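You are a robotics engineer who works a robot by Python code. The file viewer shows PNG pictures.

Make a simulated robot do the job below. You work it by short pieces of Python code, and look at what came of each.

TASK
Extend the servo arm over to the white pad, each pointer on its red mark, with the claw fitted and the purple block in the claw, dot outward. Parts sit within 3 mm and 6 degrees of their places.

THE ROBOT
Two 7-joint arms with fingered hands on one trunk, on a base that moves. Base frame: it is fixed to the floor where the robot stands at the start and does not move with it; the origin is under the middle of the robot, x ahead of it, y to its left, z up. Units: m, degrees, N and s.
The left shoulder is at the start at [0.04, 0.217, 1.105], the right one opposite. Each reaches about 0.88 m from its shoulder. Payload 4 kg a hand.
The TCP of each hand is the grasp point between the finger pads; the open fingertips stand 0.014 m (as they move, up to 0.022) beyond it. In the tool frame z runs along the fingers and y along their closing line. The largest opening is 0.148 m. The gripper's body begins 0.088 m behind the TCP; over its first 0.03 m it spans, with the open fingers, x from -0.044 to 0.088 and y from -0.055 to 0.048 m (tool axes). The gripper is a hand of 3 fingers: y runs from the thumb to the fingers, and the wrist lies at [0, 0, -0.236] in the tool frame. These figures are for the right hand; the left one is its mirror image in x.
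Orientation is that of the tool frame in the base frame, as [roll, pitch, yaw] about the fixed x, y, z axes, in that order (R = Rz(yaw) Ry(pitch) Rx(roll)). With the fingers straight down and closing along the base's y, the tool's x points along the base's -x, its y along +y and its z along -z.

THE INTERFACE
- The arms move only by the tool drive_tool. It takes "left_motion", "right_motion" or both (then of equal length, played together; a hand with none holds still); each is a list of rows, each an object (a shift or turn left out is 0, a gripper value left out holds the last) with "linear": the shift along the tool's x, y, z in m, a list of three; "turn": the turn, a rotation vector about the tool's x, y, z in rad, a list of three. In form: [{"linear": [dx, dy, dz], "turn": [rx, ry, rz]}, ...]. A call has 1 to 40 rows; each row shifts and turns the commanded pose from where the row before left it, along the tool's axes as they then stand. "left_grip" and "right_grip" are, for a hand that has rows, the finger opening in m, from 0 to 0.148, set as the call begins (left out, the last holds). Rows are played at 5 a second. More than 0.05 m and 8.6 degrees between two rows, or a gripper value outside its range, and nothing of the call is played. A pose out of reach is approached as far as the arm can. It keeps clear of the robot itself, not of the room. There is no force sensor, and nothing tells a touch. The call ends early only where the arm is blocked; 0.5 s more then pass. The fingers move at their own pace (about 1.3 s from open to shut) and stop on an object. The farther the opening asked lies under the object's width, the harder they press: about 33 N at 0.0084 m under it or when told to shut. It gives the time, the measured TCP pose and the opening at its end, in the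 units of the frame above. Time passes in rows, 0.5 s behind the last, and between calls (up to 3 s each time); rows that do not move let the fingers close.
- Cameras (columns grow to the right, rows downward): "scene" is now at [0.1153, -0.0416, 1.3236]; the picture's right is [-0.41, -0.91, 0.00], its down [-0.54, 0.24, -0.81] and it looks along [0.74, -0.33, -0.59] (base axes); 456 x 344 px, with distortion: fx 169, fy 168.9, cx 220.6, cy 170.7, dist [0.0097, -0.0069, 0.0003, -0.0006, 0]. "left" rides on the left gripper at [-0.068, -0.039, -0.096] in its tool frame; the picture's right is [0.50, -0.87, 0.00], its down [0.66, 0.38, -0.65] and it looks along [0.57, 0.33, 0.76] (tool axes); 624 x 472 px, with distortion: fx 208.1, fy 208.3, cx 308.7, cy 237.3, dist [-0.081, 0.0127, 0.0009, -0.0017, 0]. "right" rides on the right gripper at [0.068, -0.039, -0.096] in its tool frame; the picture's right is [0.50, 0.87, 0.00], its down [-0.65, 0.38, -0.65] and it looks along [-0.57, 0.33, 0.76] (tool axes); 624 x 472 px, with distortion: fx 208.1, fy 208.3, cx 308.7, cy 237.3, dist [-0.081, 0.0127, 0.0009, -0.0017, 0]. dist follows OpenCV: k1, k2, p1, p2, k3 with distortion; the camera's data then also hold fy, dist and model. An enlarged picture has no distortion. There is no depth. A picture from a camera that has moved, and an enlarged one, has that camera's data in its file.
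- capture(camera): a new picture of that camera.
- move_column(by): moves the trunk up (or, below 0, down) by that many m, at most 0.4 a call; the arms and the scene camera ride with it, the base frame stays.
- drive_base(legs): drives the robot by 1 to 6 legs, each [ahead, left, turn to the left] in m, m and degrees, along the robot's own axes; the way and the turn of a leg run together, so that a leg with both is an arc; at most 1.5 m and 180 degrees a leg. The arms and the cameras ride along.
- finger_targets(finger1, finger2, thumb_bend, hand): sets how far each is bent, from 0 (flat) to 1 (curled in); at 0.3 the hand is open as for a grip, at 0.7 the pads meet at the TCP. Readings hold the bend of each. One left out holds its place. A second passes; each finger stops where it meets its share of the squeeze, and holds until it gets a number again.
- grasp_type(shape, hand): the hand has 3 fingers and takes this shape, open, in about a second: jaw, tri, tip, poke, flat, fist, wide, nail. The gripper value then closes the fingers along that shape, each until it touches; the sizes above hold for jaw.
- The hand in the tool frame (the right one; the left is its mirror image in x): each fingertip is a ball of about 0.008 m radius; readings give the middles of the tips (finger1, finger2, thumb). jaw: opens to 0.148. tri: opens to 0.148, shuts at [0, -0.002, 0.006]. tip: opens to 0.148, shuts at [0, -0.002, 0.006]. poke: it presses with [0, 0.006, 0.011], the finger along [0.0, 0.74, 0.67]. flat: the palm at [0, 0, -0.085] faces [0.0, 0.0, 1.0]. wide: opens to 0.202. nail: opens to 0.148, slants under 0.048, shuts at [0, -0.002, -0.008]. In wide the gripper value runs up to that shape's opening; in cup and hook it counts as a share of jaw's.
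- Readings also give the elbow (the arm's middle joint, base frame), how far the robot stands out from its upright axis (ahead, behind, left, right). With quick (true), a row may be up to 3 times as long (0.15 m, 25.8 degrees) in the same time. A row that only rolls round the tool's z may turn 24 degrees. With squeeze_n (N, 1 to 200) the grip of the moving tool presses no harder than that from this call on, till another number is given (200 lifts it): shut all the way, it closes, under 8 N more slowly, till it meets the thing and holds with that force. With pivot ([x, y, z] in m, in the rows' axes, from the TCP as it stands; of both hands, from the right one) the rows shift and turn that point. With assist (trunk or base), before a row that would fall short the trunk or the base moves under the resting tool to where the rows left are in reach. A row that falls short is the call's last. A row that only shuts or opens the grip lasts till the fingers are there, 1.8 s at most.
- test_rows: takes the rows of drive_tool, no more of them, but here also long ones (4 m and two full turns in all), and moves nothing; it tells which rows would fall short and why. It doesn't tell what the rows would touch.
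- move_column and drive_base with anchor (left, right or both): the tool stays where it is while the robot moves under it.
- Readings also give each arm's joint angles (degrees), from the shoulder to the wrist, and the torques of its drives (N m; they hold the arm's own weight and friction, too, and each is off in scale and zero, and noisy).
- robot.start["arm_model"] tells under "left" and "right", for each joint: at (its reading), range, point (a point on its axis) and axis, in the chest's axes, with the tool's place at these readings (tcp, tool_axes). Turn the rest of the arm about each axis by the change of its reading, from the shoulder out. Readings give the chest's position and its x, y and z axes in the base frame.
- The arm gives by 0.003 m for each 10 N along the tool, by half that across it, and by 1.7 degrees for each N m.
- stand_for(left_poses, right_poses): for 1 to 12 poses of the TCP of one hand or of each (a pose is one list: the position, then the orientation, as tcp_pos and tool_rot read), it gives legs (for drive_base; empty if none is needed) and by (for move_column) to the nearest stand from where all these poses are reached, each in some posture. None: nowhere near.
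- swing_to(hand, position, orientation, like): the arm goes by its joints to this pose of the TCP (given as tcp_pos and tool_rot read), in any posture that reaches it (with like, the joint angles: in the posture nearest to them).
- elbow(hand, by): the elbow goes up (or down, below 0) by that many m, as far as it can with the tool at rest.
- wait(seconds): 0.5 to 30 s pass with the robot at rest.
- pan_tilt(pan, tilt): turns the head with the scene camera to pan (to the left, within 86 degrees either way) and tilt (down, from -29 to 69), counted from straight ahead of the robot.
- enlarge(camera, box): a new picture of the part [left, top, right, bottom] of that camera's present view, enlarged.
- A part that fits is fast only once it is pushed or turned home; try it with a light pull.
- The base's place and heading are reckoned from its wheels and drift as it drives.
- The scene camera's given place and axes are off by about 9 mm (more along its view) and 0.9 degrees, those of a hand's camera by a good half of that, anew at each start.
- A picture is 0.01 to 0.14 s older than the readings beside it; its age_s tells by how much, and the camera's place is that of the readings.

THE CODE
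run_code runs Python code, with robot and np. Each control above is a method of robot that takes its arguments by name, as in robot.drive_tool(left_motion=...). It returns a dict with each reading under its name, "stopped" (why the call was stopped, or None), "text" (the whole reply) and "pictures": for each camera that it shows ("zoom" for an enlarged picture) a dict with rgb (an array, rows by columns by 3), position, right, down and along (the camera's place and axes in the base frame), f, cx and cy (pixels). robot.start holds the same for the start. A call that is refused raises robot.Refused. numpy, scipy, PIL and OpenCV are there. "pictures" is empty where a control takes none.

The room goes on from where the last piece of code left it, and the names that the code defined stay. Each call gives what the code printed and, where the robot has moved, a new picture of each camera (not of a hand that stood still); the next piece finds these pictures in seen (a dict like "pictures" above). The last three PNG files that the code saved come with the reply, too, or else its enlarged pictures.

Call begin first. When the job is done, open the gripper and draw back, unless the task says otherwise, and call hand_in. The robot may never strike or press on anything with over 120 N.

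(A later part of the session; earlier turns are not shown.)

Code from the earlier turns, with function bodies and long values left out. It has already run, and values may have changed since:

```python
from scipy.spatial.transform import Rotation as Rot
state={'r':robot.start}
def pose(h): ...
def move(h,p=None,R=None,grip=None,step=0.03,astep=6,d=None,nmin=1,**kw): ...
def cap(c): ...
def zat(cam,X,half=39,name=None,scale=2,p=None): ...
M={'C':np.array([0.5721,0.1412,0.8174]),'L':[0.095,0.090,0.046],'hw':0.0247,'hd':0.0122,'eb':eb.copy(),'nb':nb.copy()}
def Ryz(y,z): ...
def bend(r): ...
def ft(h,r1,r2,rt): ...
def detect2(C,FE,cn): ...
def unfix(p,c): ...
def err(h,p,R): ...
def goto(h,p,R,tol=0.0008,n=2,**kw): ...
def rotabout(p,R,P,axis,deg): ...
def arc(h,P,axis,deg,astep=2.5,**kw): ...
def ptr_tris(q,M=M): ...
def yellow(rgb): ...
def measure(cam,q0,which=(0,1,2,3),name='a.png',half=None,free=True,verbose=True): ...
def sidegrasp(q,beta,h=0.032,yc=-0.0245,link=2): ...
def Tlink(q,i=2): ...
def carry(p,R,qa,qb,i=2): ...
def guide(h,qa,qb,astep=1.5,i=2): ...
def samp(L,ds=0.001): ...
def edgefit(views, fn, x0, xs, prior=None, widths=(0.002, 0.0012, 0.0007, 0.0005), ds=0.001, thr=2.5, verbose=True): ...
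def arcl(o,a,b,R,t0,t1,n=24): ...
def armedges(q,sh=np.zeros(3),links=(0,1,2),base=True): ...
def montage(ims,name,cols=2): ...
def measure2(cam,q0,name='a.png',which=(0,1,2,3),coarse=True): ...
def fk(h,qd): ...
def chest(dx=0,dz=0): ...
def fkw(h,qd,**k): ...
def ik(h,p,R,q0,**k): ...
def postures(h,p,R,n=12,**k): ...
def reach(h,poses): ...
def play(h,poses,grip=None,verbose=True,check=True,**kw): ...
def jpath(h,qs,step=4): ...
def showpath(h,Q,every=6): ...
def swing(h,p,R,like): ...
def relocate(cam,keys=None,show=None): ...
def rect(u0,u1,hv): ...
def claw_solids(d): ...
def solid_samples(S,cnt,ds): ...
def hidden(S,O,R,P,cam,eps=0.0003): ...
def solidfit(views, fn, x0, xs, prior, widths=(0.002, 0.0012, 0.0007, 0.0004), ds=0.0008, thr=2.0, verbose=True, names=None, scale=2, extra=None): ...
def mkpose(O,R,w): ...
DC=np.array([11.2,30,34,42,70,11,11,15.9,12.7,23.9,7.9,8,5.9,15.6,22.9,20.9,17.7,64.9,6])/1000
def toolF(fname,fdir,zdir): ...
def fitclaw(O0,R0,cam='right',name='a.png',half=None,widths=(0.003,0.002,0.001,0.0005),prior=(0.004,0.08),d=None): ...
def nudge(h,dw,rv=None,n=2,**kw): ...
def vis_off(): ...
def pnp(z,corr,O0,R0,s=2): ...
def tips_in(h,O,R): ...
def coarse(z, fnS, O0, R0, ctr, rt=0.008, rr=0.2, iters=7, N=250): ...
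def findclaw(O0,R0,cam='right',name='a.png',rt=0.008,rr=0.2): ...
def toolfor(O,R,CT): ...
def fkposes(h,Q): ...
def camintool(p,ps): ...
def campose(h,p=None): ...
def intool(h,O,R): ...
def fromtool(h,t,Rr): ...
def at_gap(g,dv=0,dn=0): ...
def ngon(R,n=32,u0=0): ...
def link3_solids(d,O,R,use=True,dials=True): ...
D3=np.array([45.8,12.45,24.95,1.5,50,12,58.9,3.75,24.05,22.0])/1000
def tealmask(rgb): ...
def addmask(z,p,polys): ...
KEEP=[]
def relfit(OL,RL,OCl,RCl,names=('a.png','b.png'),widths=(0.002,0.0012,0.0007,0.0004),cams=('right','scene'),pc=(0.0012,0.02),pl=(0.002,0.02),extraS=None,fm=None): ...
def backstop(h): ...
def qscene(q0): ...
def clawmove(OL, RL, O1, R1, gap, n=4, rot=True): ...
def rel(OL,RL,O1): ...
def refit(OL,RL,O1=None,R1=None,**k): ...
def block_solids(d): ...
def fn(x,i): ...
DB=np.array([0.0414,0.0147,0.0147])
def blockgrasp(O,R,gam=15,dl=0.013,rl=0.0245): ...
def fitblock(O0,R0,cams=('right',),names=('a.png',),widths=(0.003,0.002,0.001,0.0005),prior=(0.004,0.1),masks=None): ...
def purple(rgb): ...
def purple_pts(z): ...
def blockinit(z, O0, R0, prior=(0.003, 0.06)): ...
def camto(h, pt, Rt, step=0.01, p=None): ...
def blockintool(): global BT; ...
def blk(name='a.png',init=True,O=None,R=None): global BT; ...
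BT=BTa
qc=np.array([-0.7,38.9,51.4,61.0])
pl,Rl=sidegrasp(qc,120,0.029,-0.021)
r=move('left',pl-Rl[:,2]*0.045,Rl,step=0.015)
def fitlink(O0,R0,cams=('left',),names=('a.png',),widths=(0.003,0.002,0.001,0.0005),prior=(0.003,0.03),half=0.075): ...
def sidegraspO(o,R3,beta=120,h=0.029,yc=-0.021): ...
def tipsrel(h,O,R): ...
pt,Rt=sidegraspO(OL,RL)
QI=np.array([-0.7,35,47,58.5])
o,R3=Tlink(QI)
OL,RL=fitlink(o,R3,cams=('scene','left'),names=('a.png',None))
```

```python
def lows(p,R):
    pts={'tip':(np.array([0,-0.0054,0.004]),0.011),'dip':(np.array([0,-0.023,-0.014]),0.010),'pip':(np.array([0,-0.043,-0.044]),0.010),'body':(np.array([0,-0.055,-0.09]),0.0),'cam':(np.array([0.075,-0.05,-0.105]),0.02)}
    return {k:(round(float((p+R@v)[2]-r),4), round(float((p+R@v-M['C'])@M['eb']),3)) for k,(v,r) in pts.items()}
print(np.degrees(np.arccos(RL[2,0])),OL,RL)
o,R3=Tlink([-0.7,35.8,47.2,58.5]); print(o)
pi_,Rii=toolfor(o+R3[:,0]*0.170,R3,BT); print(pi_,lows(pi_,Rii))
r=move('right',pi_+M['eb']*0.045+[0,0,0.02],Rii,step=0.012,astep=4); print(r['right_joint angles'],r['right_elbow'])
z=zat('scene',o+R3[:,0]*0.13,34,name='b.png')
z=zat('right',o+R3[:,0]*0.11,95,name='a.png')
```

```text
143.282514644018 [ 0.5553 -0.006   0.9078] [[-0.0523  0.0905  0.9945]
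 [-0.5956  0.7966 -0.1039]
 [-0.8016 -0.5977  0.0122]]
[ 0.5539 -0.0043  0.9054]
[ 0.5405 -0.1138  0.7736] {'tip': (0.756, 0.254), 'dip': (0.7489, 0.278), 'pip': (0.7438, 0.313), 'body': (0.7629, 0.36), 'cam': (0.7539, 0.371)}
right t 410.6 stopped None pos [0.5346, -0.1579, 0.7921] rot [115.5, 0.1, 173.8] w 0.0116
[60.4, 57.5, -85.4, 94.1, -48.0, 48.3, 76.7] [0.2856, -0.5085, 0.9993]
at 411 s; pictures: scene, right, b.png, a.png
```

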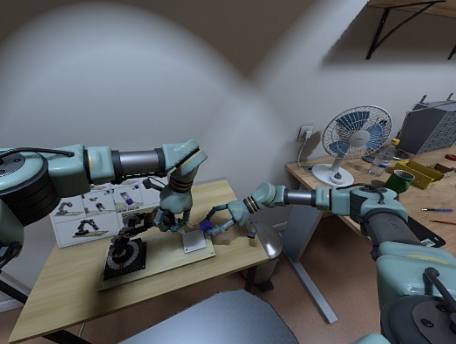

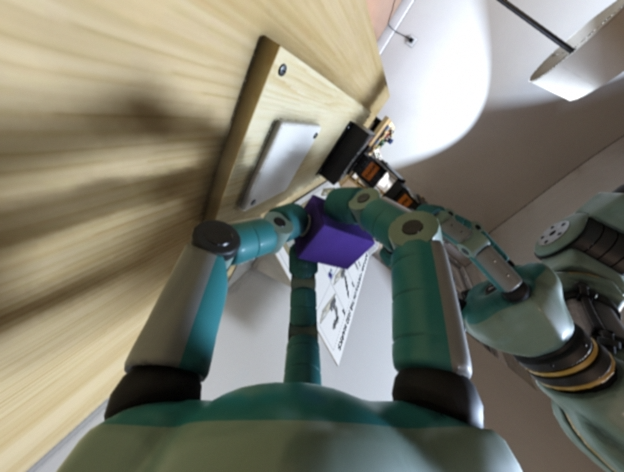

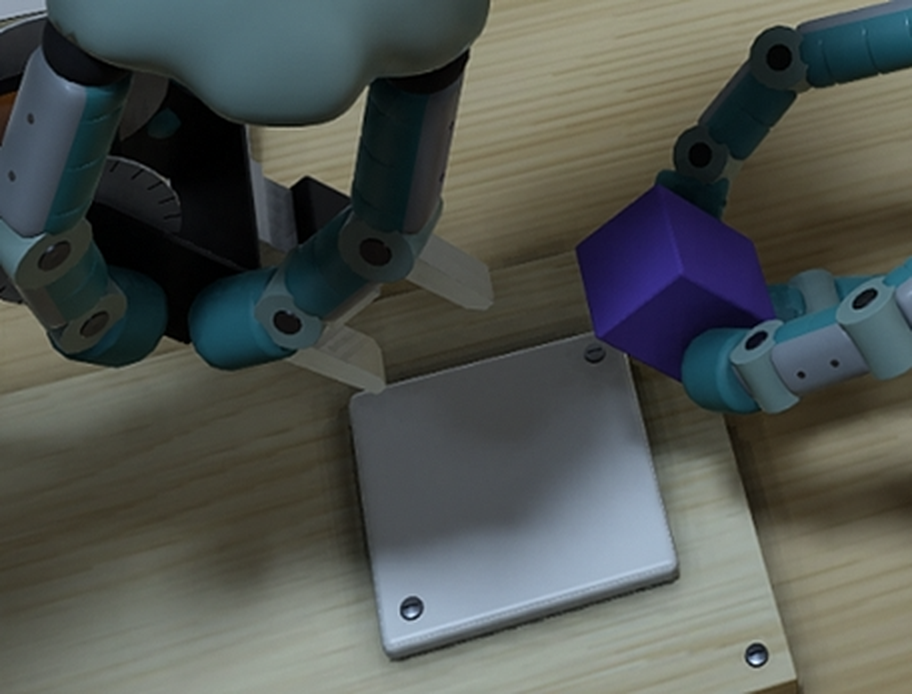

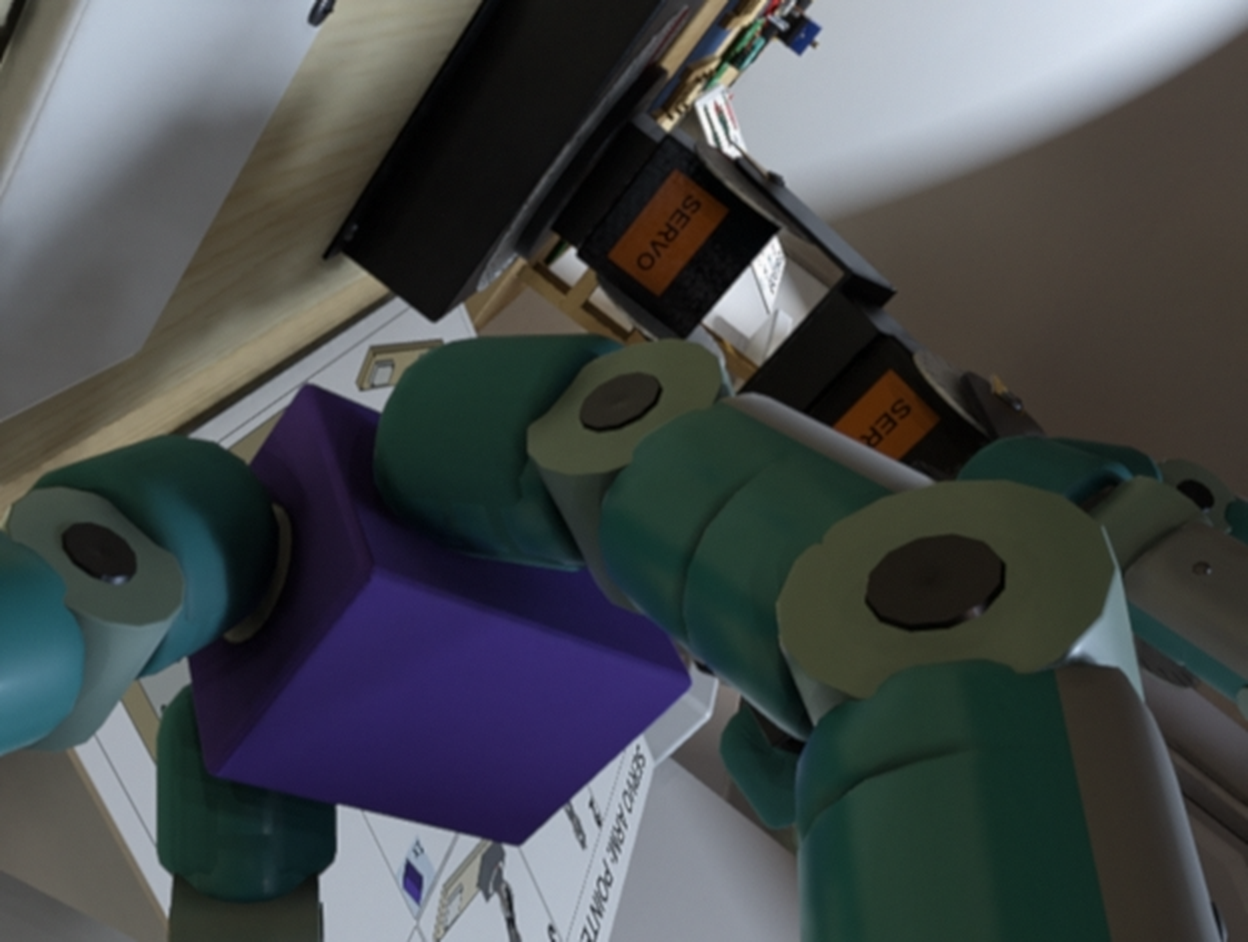

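```python
def blockrel(OL0,RL0,O0,R0,cams=('scene','left'),names=('a.png','b.png'),widths=(0.002,0.0012,0.0007,0.0004),pl=(0.002,0.02),pb_=(0.002,0.02),half=0.062,init=True):
    Xl=OL0+RL0[:,0]*0.09; Xb=O0-R0[:,0]*0.021; X=0.5*(Xl+Xb)-RL0[:,0]*0.005; V=[]
    for c in cams:
        p=cap(c); dd=(X-p['position'])@p['along']
        V.append(zat(c,X,max(28 if c=='scene' else 39,p['f']*half/dd),p=p))
    KEEP[:]=V
    def poses(x):
        a,Ra=mkpose(Xl,RL0,x[:6]); b,Rb=mkpose(Xb,R0,x[6:12]); return a-Ra[:,0]*0.09,Ra,b+Rb[:,0]*0.021,Rb
    def fn(x,i):
        a,Ra,b,Rb=poses(x); sh=0 if i==0 else x[9+3*i:12+3*i]
        return link3_solids(D3,a+sh,Ra)+[(claw_solids(DC),a+sh+Ra[:,0]*0.05,Ra,True),(block_solids(DB),b+sh,Rb,True)]
    nv=len(V)-1
    x=solidfit(V,fn,np.zeros(12+3*nv),np.r_[[.001]*3,[.01]*3,[.001]*3,[.01]*3,[.001]*3*nv],np.r_[[pl[0]]*3,[pl[1]]*3,[pb_[0]]*3,[pb_[1]]*3,[.002]*3*nv],widths=widths,names=list(names),ds=0.001)
    a,Ra,b,Rb=poses(x); rel=Ra.T@(b-Rb[:,0]*0.0417-a)
    print('inner face (u,v,n) mm',np.round(rel*1000,2),'rot deg (u,v,n)',np.round(np.degrees(Rot.from_matrix(Ra.T@Rb).as_rotvec()),2),'| link moved',np.round(x[:3]*1000,1),np.round(np.degrees(x[3:6]),1),'block',np.round(x[6:9]*1000,1),np.round(np.degrees(x[9:12]),1),'view',np.round(x[12:]*1000,1),'sum',round(np.degrees(np.arccos(Ra[2,0])),1))
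    return a,Ra,b,Rb
pc,Rc=pose('right'); Ob4,Rb4=pc+Rc@BT[0],Rc@BT[1]
o,R3=Tlink([-0.7,35.8,47.2,59])
Oi,Ri_=blockinit(zat('scene',Ob4,28),Ob4,Rb4,prior=(0.002,0.01))
a,Ra,b,Rb=blockrel(o+[0.001,-0.001,0.001],R3,Oi,Ri_,half=0.075)
```

```text
init [ 2.5 -1.  -1.4] [1.2 0.2 0. ]
edges 1331 med abs mm 0.12
inner face (u,v,n) mm [139.58 -49.96  -4.23] rot deg (u,v,n) [0.04 0.35 0.3 ] | link moved [ 3.8  0.5 -1.3] [ 0.8 -0.6  0.3] block [-0.7  0.5  2.3] [ 0.3 -0.5  0.1] view [-2.1 -0.5  0.2] sum 142.8
at 411 s; pictures: a.png, b.png
```

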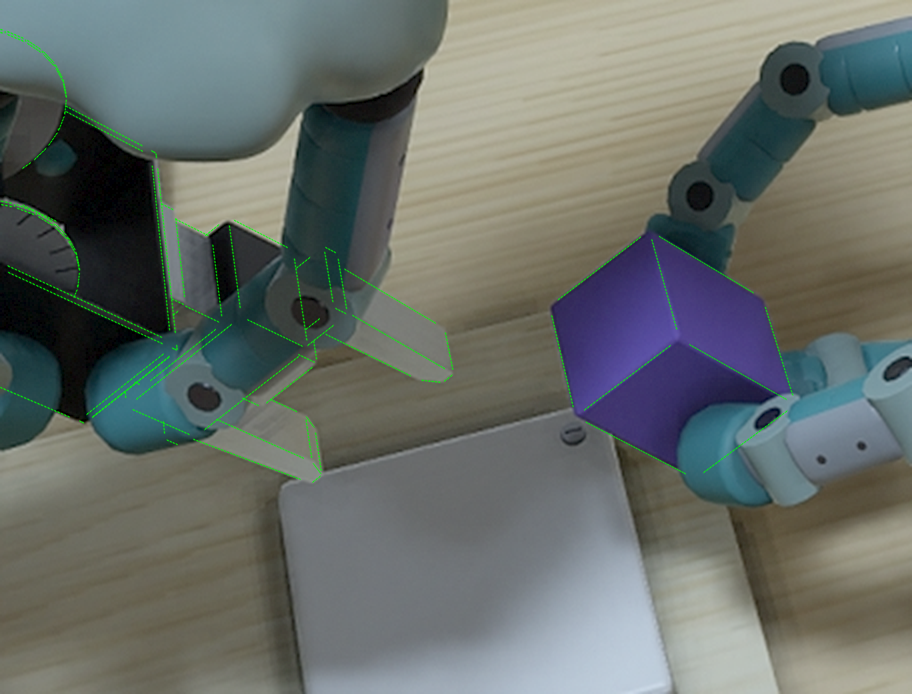

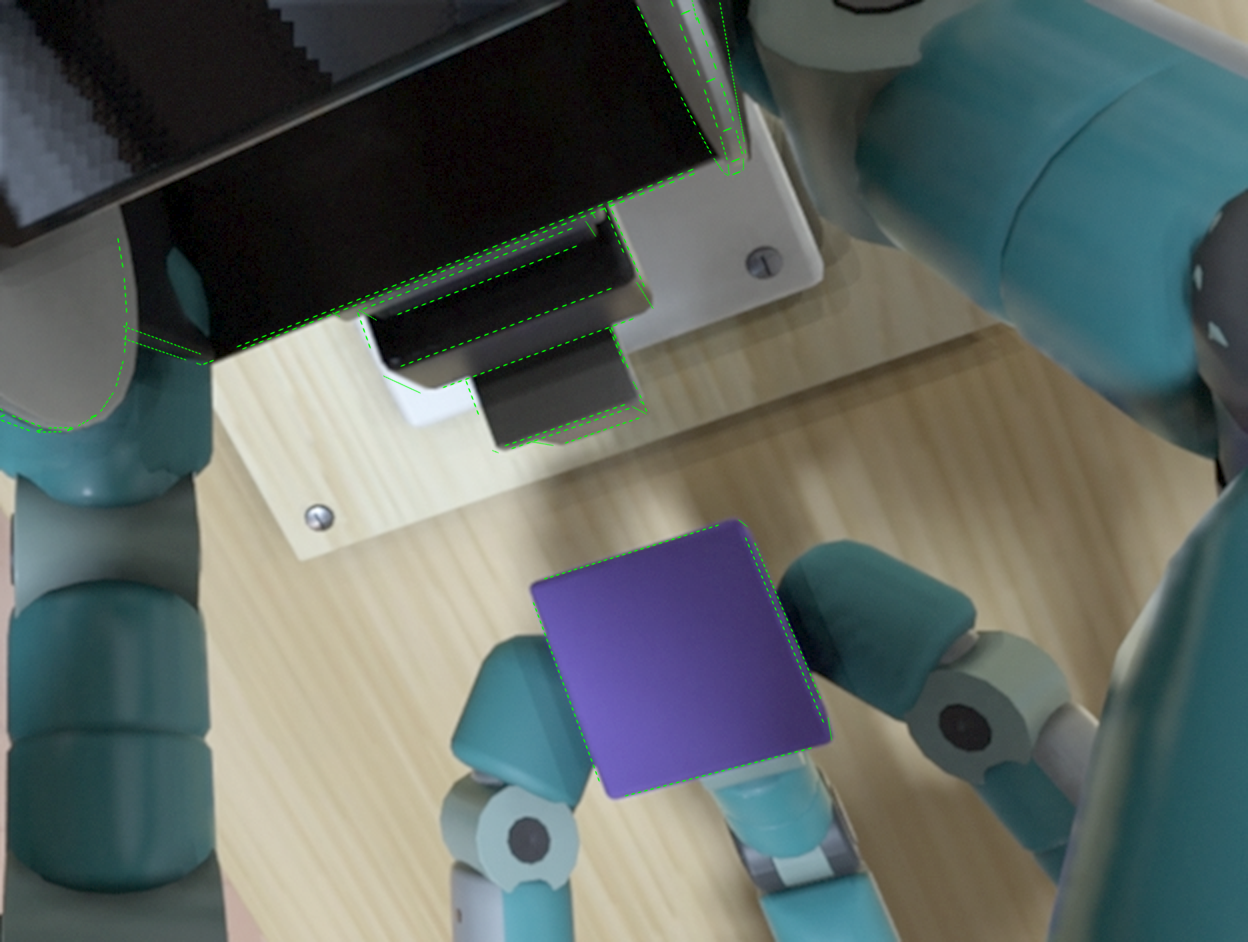

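```python
def rel_of(a,Ra,b,Rb): return Ra.T@(b-Rb[:,0]*0.0417-a)
def stepto(target,rot=False,n=3):
    global a,Ra,b,Rb
    d=Ra@(np.array(target)/1000-rel_of(a,Ra,b,Rb)); p0,R0=pose('right')
    r=nudge('right',d,n=n); print('t',r['time_s'],r['stopped'],'asked',np.round(Ra.T@d*1000,1),'went',np.round(Ra.T@(pose('right')[0]-p0)*1000,1),r['right_fingertips'])
    b=b+d; return r
stepto([127,-20,0],n=4)
a,Ra,b,Rb=blockrel(a,Ra,b,Rb,half=0.065,names=(None,None))
stepto([126.5,0,0],n=4)
a,Ra,b,Rb=blockrel(a,Ra,b,Rb,half=0.06)
z=zat('right',a+Ra[:,0]*0.125,60,name='c.png')
```

```text
t 411.8 None asked [-12.6  30.    4.2] went [-13.1  27.5   2.9] [[0.0203, 0.0103, 0.0056], [-0.0212, 0.0108, 0.0056], [0.0, -0.0054, 0.004]]
edges 1384 med abs mm 0.136
inner face (u,v,n) mm [127.37 -20.86  -1.05] rot deg (u,v,n) [1.08 0.3  0.17] | link moved [ 1.6 -0.1 -1.9] [-0.2  0.6 -0.2] block [-0.1 -1.  -1.5] [-0.4 -0.  -1. ] view [-3.1 -0.3  2.8] sum 142.6
t 413.0 None asked [-0.9 20.9  1. ] went [-0.5 21.8  2. ] [[0.0203, 0.0103, 0.0056], [-0.0212, 0.0108, 0.0056], [0.0, -0.0054, 0.004]]
edges 1152 med abs mm 0.149
inner face (u,v,n) mm [124.75  -0.86  -1.71] rot deg (u,v,n) [1.06 0.63 0.62] | link moved [ 1.4 -0.2 -1.9] [-0.2  0.2  0.4] block [-0.3  0.4  0.1] [0.3 0.4 0.2] view [-2.6 -2.5  0.3] sum 142.4
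at 413 s; pictures: scene, right, a.png, b.png, c.png
```

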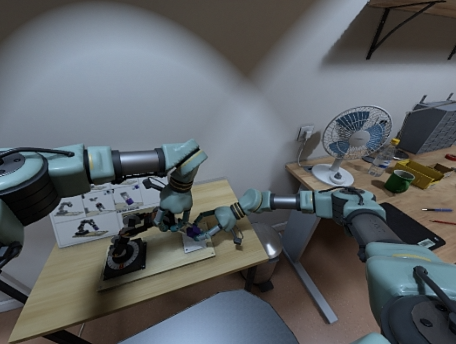

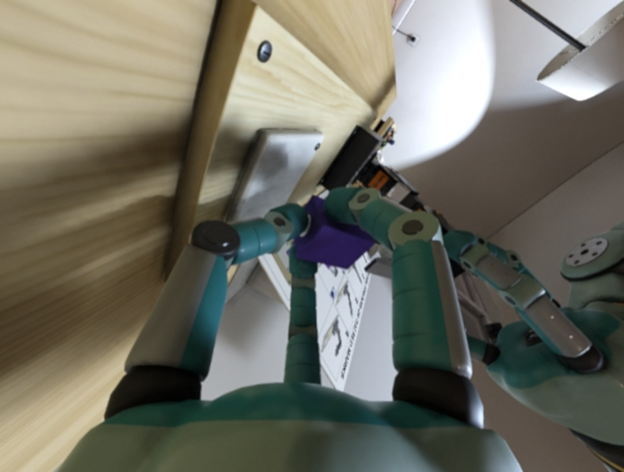

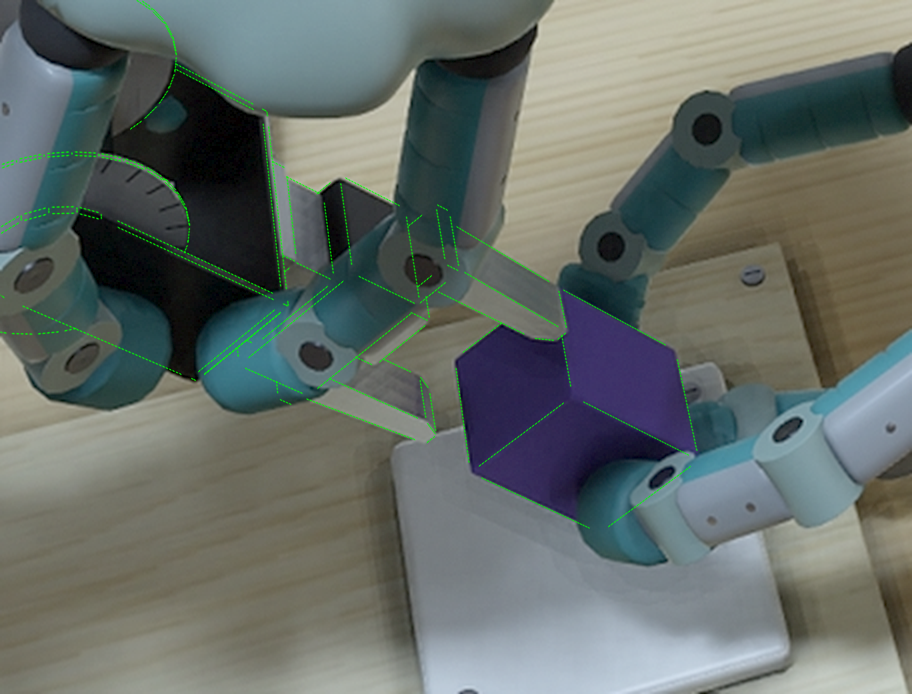

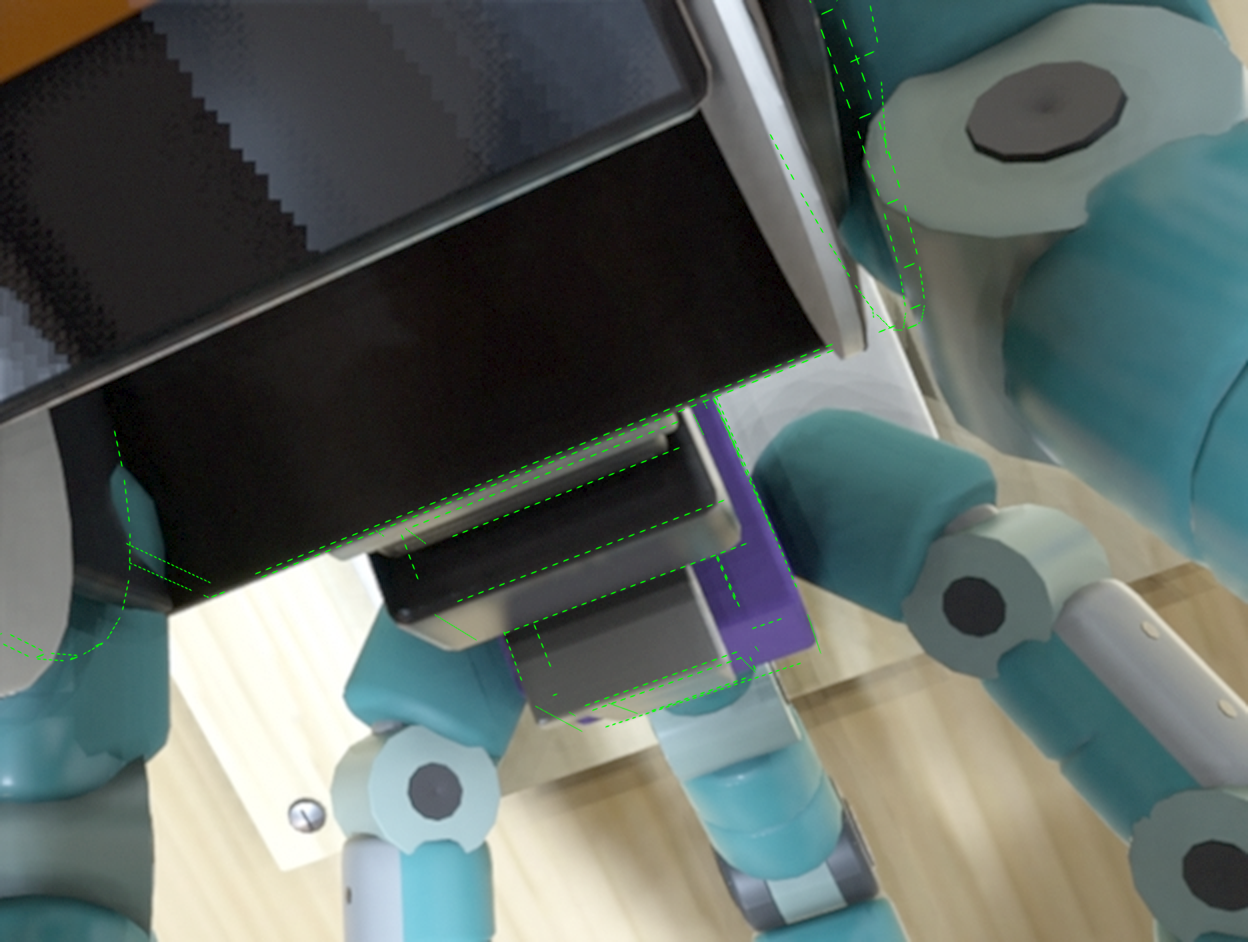

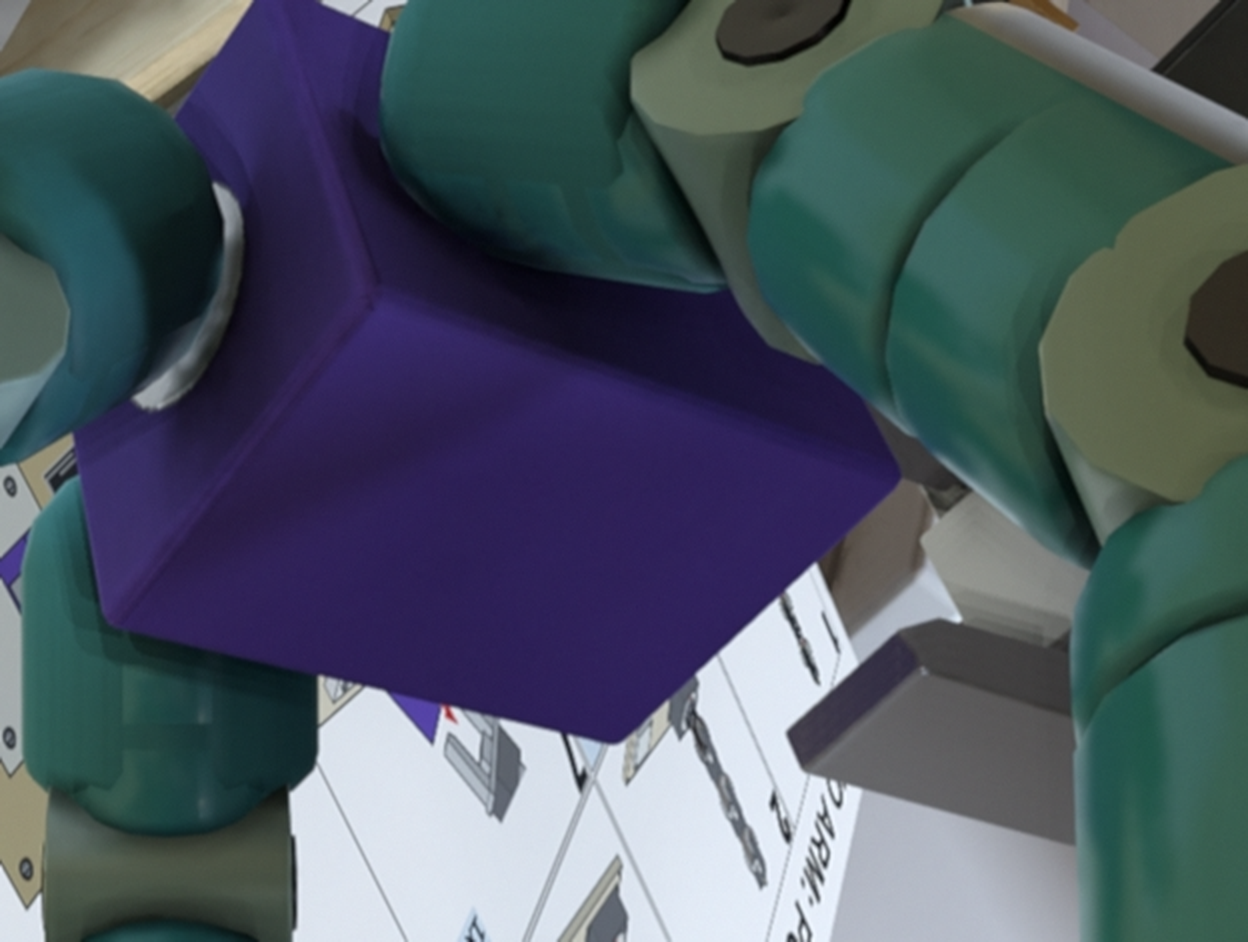

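```python
def blockrel3(OL0,RL0,O0,R0,cams=('scene','left','right'),names=('a.png','b.png','c.png'),widths=(0.0015,0.001,0.0007,0.0004),pl=(0.002,0.01),pb_=(0.002,0.015),sh0=None):
    Xl=OL0+RL0[:,0]*0.09; Xb=O0-R0[:,0]*0.021; V=[]
    for c in cams:
        X={'scene':OL0+RL0[:,0]*0.09,'left':OL0+RL0[:,0]*0.09-RL0[:,1]*0.008,'right':Xb-RL0[:,0]*0.01}[c]; half={'scene':0.075,'left':0.075,'right':0.048}[c]
        p=cap(c); dd=(X-p['position'])@p['along']
        z=zat(c,X,max(28 if c=='scene' else 39,p['f']*half/dd),p=p)
        if c=='right': addmask(z,p,FMB)
        V.append(z)
    KEEP[:]=V
    S=[np.zeros(3) for c in cams]
    if sh0 is not None: S=[sh0.get(c,np.zeros(3)) for c in cams]
    def poses(x):
        a,Ra=mkpose(Xl,RL0,x[:6]); b,Rb=mkpose(Xb,R0,x[6:12]); return a-Ra[:,0]*0.09,Ra,b+Rb[:,0]*0.021,Rb
    def fn(x,i):
        a,Ra,b,Rb=poses(x); sh=S[i]+(0 if i==0 else x[9+3*i:12+3*i])
        return link3_solids(D3,a+sh,Ra,use=cams[i]!='right')+[(claw_solids(DC),a+sh+Ra[:,0]*0.05,Ra,True),(block_solids(DB),b+sh,Rb,True)]
    nv=len(V)-1
    x=solidfit(V,fn,np.zeros(12+3*nv),np.r_[[.001]*3,[.01]*3,[.001]*3,[.01]*3,[.001]*3*nv],np.r_[[pl[0]]*3,[pl[1]]*3,[pb_[0]]*3,[pb_[1]]*3,[.002]*3*nv],widths=widths,names=list(names),ds=0.001)
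    a,Ra,b,Rb=poses(x); rel=Ra.T@(b-Rb[:,0]*0.0417-a)
    print('inner face (u,v,n) mm',np.round(rel*1000,2),'rot deg (u,v,n)',np.round(np.degrees(Rot.from_matrix(Ra.T@Rb).as_rotvec()),2),'| link moved',np.round(x[:3]*1000,1),np.round(np.degrees(x[3:6]),1),'block',np.round(x[6:9]*1000,1),np.round(np.degrees(x[9:12]),1),'view',np.round(x[12:]*1000,1),'sum',round(np.degrees(np.arccos(Ra[2,0])),1))
    return a,Ra,b,Rb
FMB=[np.array([[325,188],[355,186],[385,198],[420,208],[442,225],[462,300],[470,400],[392,400],[392,252],[375,236],[358,224],[338,220],[326,208]]),
     np.array([[306,210],[290,203],[270,208],[240,222],[205,220],[190,245],[135,370],[205,380],[232,268],[270,255],[292,240],[308,224]])]
# link in the left camera alone
o,R3=Tlink([-0.7,35.8,47.2,59.5])
p=cap('left'); zl=zat('left',o+R3[:,0]*0.06,p['f']*0.075/((o+R3[:,0]*0.06-p['position'])@p['along']),p=p)
best=[]
for dn in (-0.004,-0.002,0,0.002):
    aL,RaL=fitlink(a+np.array([-0.0026,-0.0025,0.0003])+Ra[:,2]*dn,Ra,cams=('left',),names=('b.png' if dn==-0.002 else None,),widths=(0.002,0.001,0.0005),prior=(0.003,0.01)); print(dn,aL)
```

```text
edges 621 med abs mm 0.143
link shift mm [1.48 0.99 2.53] rot [ 0.26 -1.02  0.6 ] []
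-0.004 [ 0.5555 -0.0068  0.9047]
edges 495 med abs mm 0.191
link shift mm [-0.15  0.24  0.55] rot [0.28 0.06 0.22] []
-0.002 [ 0.5569 -0.0078  0.9027]
edges 414 med abs mm 0.179
link shift mm [-0.74 -0.06 -0.64] rot [-0.3   0.75 -0.  ] []
0 [ 0.5589 -0.0079  0.9011]
edges 349 med abs mm 0.189
link shift mm [-0.42 -0.15 -0.61] rot [0.24 0.01 0.16] []
0.002 [ 0.5606 -0.0086  0.9015]
at 413 s; pictures: b.png
```

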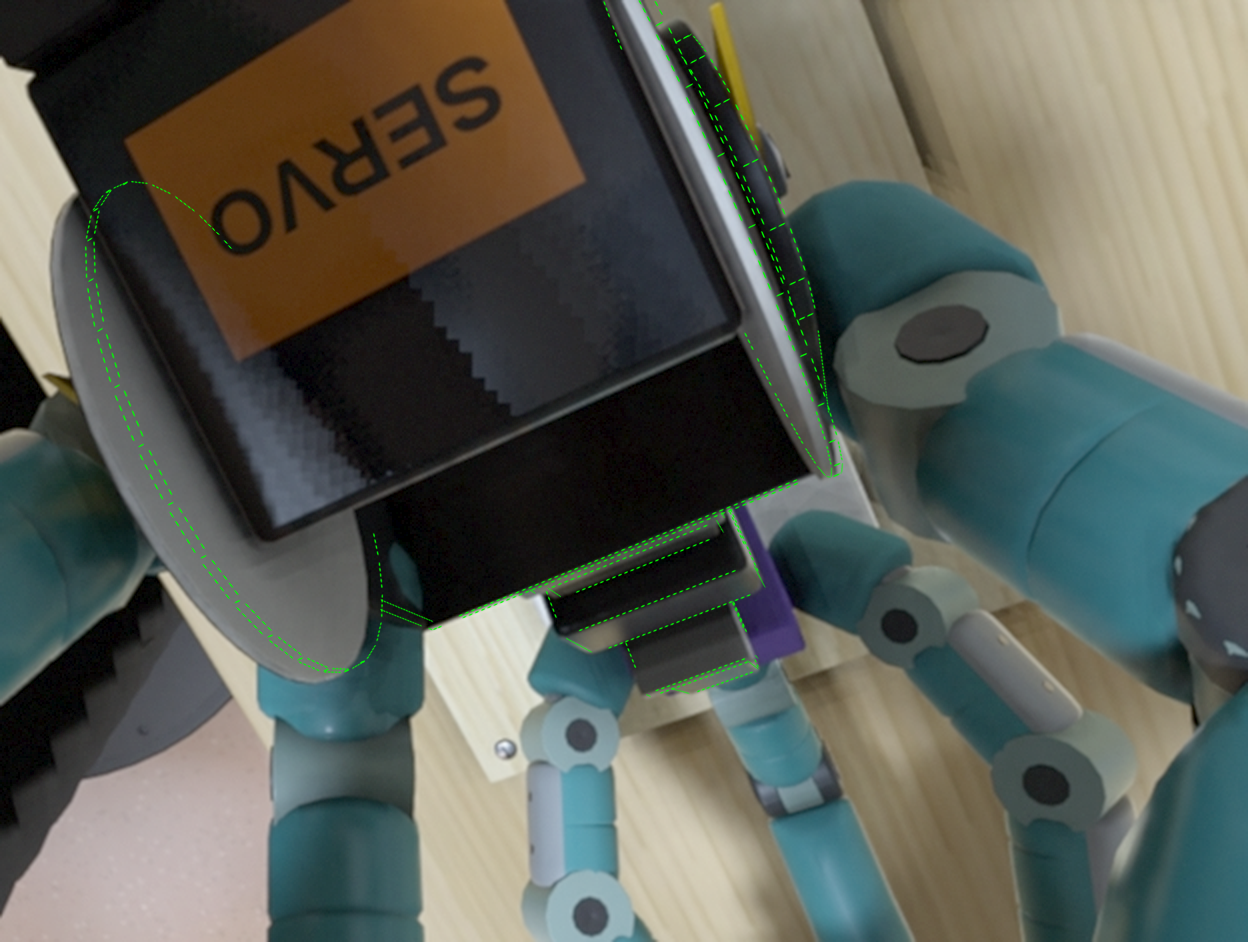

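```python
aL,RaL=np.array([0.5550,-0.0062,0.9062]),Tlink([-0.7,35.8,47.2,59.5])[1]
for i in range(3):
    aL,RaL=fitlink(aL,RaL,cams=('left',),names=('b.png' if i==2 else None,),widths=(0.003,0.002,0.001,0.0005),prior=(0.003,0.01)); print(aL,np.degrees(np.arccos(RaL[2,0])))
aS,RaS=aL.copy(),RaL.copy()
for i in range(2):
    aS,RaS=fitlink(aS,RaS,cams=('scene',),names=('a.png' if i==1 else None,),widths=(0.003,0.002,0.001,0.0005),prior=(0.001,0.01)); print(aS,np.degrees(np.arccos(RaS[2,0])))
pc,Rc=pose('right'); print('block by tcp',pc+Rc@BT[0],'by fit',b, 'by cam', campose('right')[0]+campose('right')[1]@BT[0])
```

```text
edges 627 med abs mm 0.14
link shift mm [ 1.79 -0.02 -0.59] rot [ 0.33 -0.73  1.25] []
[ 0.5555 -0.0064  0.9058] 142.89937136574778
edges 634 med abs mm 0.119
link shift mm [0.26 0.05 0.27] rot [ 0.14  0.32 -0.39] []
[ 0.5562 -0.0065  0.9062] 143.01487804613717
edges 591 med abs mm 0.122
link shift mm [0.06 0.03 0.1 ] rot [ 0.16 -0.05  0.04] []
[ 0.5562 -0.0066  0.9064] 143.17436944177663
edges 786 med abs mm 0.212
link shift mm [ 1.94  0.81 -0.71] rot [-0.65  0.37 -0.47] []
[ 0.5587 -0.0053  0.9053] 142.49166364414913
edges 777 med abs mm 0.195
link shift mm [ 0.61  0.09 -0.72] rot [-0.13  0.21  0.1 ] []
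[ 0.5594 -0.0051  0.9044] 142.3382024191703
block by tcp [ 0.5459 -0.107   0.772 ] by fit [ 0.5476 -0.1065  0.77  ] by cam [ 0.5456 -0.1058  0.7724]
at 413 s; pictures: b.png, a.png
```

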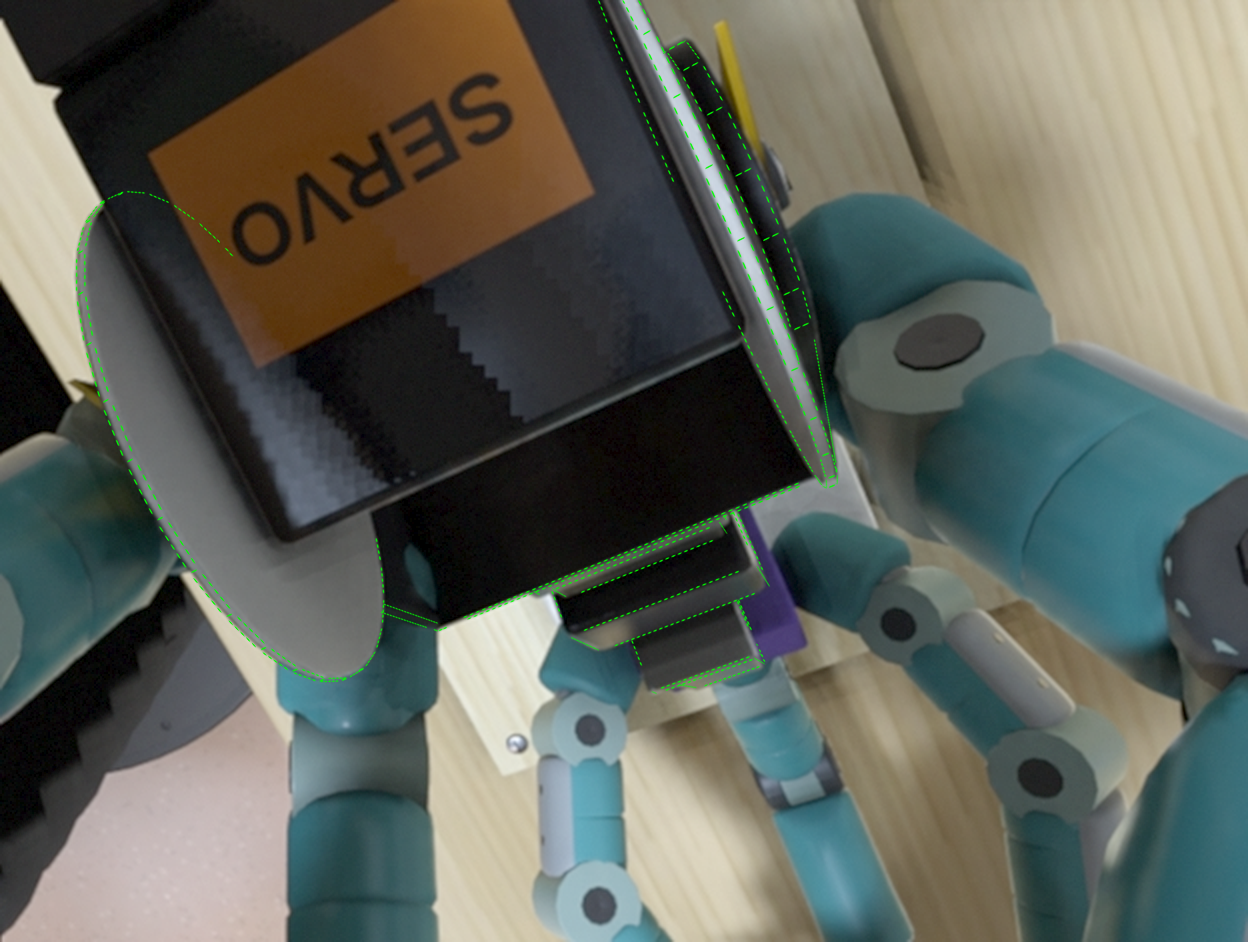

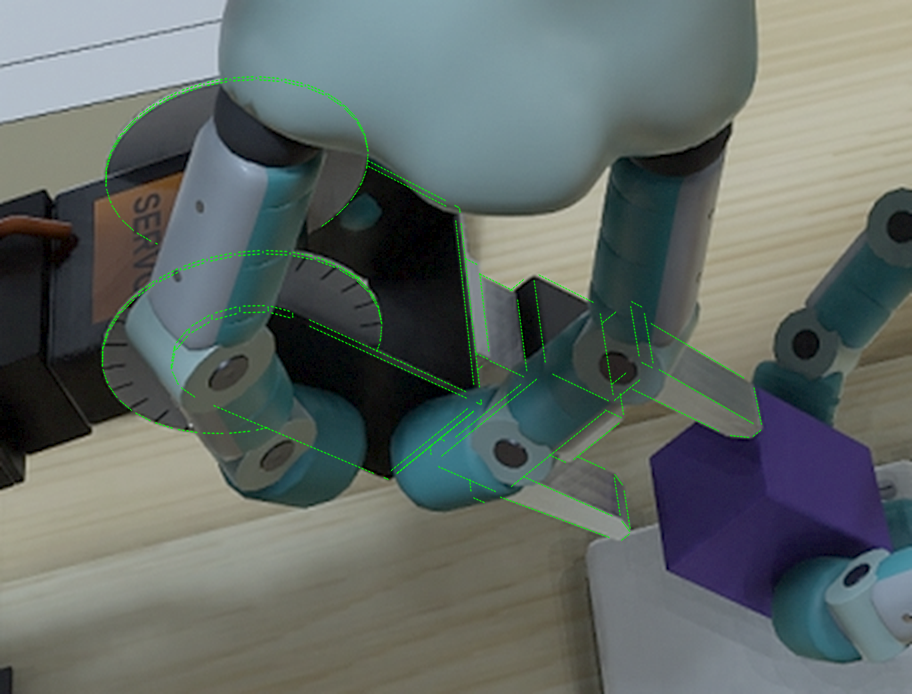

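```python
b0=np.array([0.5456,-0.1075,0.7722]); Rb_=campose('right')[1]@BT[1]
SH={'scene':np.array([0.0015,0.001,0.0]),'right':np.array([0.,0.0015,0.0])}
a,Ra,b,Rb=blockrel3(aL,RaL,b0,Rb_,cams=('left','scene','right'),names=(None,None,None),widths=(0.002,0.0015,0.001,0.0005),sh0=SH)
a,Ra,b,Rb=blockrel3(a,Ra,b,Rb,cams=('left','scene','right'),names=('b.png','a.png','c.png'),widths=(0.002,0.0015,0.001,0.0005),sh0=SH)
```

```text
edges 1667 med abs mm 0.136
inner face (u,v,n) mm [126.62   0.38  -0.33] rot deg (u,v,n) [ 1.07  1.62 -0.1 ] | link moved [-0.1 -0.1  0.3] [-0.3  0.  -0.2] block [-0.2  0.1  0.1] [ 1.3  0.  -1. ] view [ 0.2 -0.6 -1.   0.6  0.4  0.3] sum 142.9
edges 1668 med abs mm 0.134
inner face (u,v,n) mm [126.62   0.38  -0.33] rot deg (u,v,n) [ 1.05  1.63 -0.09] | link moved [0. 0. 0.] [ 0. -0.  0.] block [0. 0. 0.] [0. 0. 0.] view [ 0.2 -0.6 -1.2  0.6  0.4  0.3] sum 142.9
at 413 s; pictures: b.png, a.png, c.png
```

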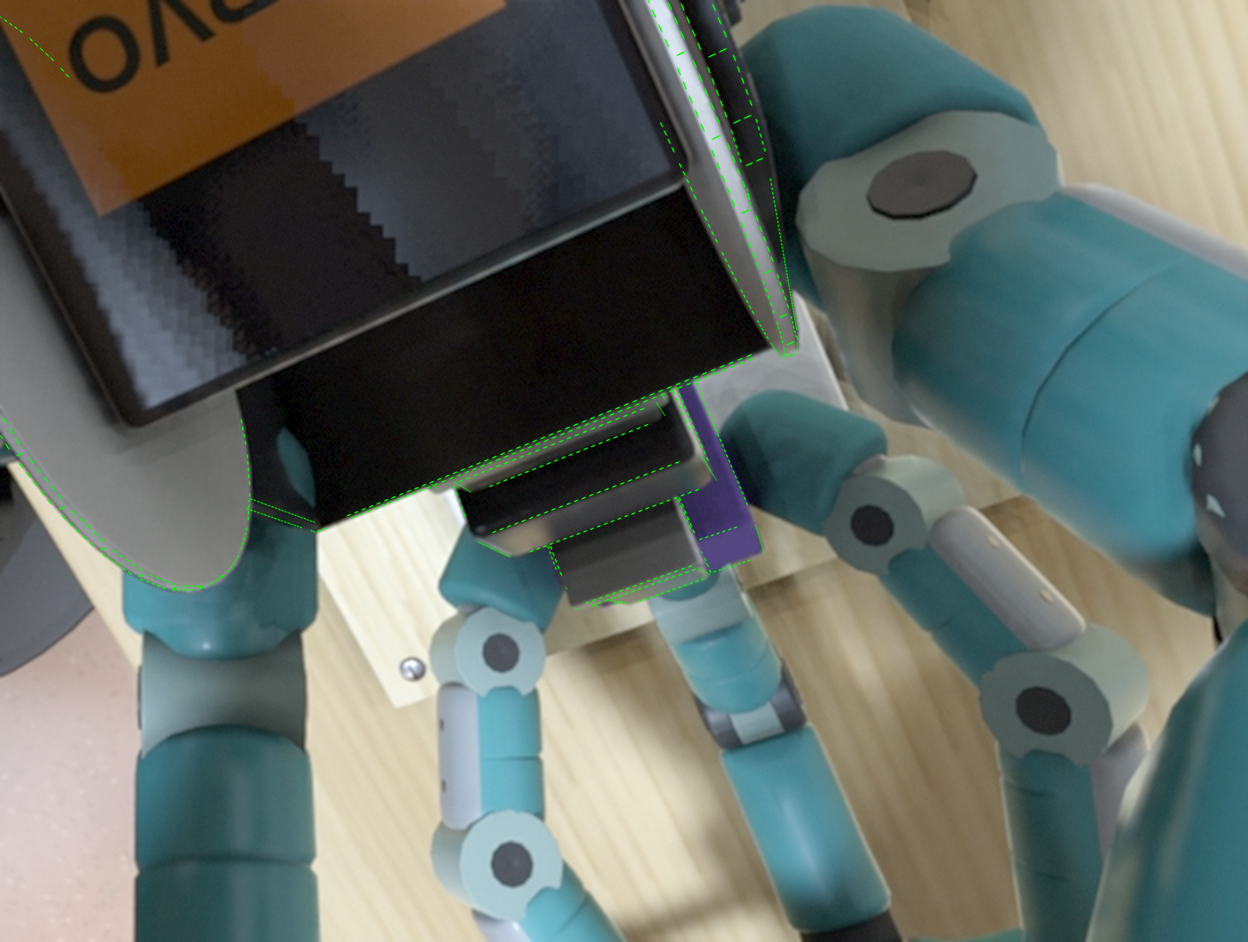

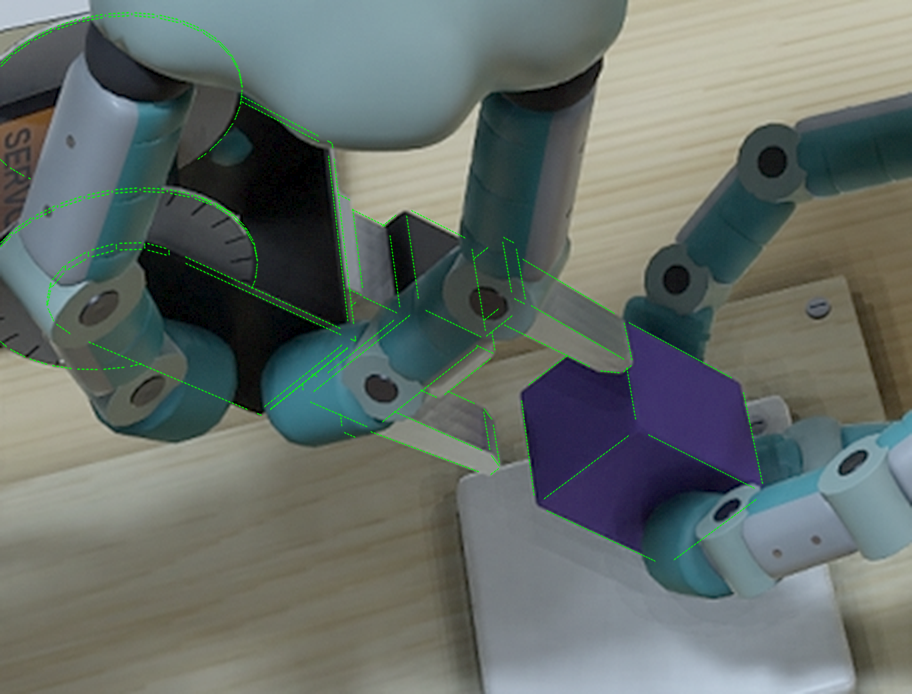

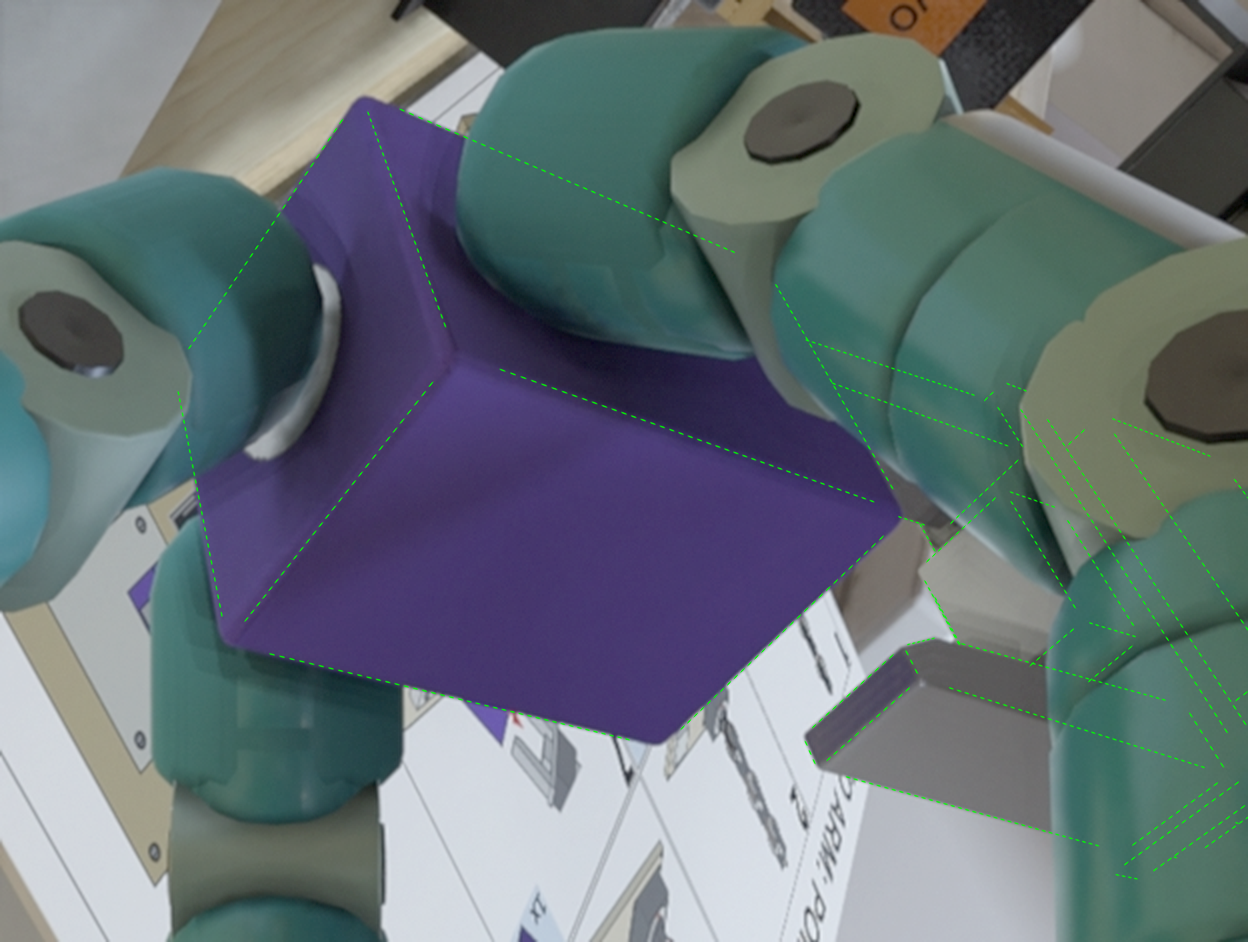

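```python
def stepto2(target,rot=(0,0,0),n=3):
    global a,Ra,b,Rb
    inner=b-Rb[:,0]*0.0417; d=a+Ra@(np.array(target)/1000)-inner; rv=Ra@np.array(rot,float); Q=Rot.from_rotvec(np.radians(rv)).as_matrix()
    tcp=b-Rb@BT[1].T@BT[0]; dt=inner+d+Q@(tcp-inner)-tcp
    p0,R0=pose('right'); r=nudge('right',dt,rv,n=n)
    print('t',r['time_s'],r['stopped'],'asked',np.round(Ra.T@dt*1000,1),'went',np.round(Ra.T@(pose('right')[0]-p0)*1000,1),r['right_fingertips'],r['left_fingertips'])
    b=inner+d+Q@(b-inner); Rb=Q@Rb; return r
def meas(names=('b.png','a.png','c.png'),it=2):
    global a,Ra,b,Rb
    for i in range(it):
        a,Ra,b,Rb=blockrel3(a,Ra,b,Rb,cams=('left','scene','right'),names=names if i==it-1 else (None,)*3,widths=(0.0025,0.0015,0.001,0.0005) if i==0 else (0.0015,0.001,0.0005),sh0=SH)
stepto2([123,0,0],rot=(-0.9,-1.1,0))
meas(names=(None,)*3)
stepto2([112,0,0],n=6)
meas()
```

```text
t 414.6 None asked [-3.6 -0.4  1.2] went [-2.5 -0.5  2. ] [[0.0203, 0.0103, 0.0056], [-0.0212, 0.0108, 0.0056], [0.0, -0.0054, 0.004]] [[-0.0099, 0.0074, 0.006], [0.0116, 0.0091, 0.0078], [0.0002, -0.0526, 0.0062]]
edges 1721 med abs mm 0.146
inner face (u,v,n) mm [123.76  -0.68   0.59] rot deg (u,v,n) [-0.32  0.39  0.06] | link moved [-0.  -0.   0.1] [-0.  0.  0.] block [ 0.5 -1.  -0.2] [0.2 0.2 0.5] view [ 0.  -0.6 -0.8  0.7 -0.2  0.6] sum 142.9
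edges 1677 med abs mm 0.137
inner face (u,v,n) mm [123.72  -0.73   0.63] rot deg (u,v,n) [-0.5   0.55  0.39] | link moved [-0.  0. -0.] [-0. -0. -0.] block [-0.   0.1 -0. ] [0.3 0.2 0. ] view [-0.2 -0.6 -0.5  0.2 -1.   0.4] sum 142.9
t 416.2 None asked [-11.7   0.7  -0.6] went [-13.5  -0.1  -0.4] [[0.0203, 0.0103, 0.0056], [-0.0212, 0.0108, 0.0056], [0.0, -0.0054, 0.004]] [[-0.0099, 0.0074, 0.006], [0.0116, 0.0091, 0.0078], [0.0002, -0.0526, 0.0062]]
edges 1627 med abs mm 0.146
inner face (u,v,n) mm [110.84  -0.04   1.32] rot deg (u,v,n) [-0.13  0.49  0.35] | link moved [0.1 0.1 0.2] [0.  0.  0.1] block [1.5 0.7 1.2] [-0.1 -0.3 -0.2] view [-0.3 -0.6 -0.2  0.1  0.   1.1] sum 142.9
edges 1618 med abs mm 0.143
inner face (u,v,n) mm [110.83  -0.04   1.33] rot deg (u,v,n) [-0.08  0.51  0.3 ] | link moved [ 0. -0. -0.] [ 0. -0. -0.] block [ 0. -0. -0.] [-0.  -0.  -0.1] view [-0.2 -0.6 -0.4  0.1 -0.   1.1] sum 142.9
at 416 s; pictures: scene, right, b.png, a.png, c.png
```

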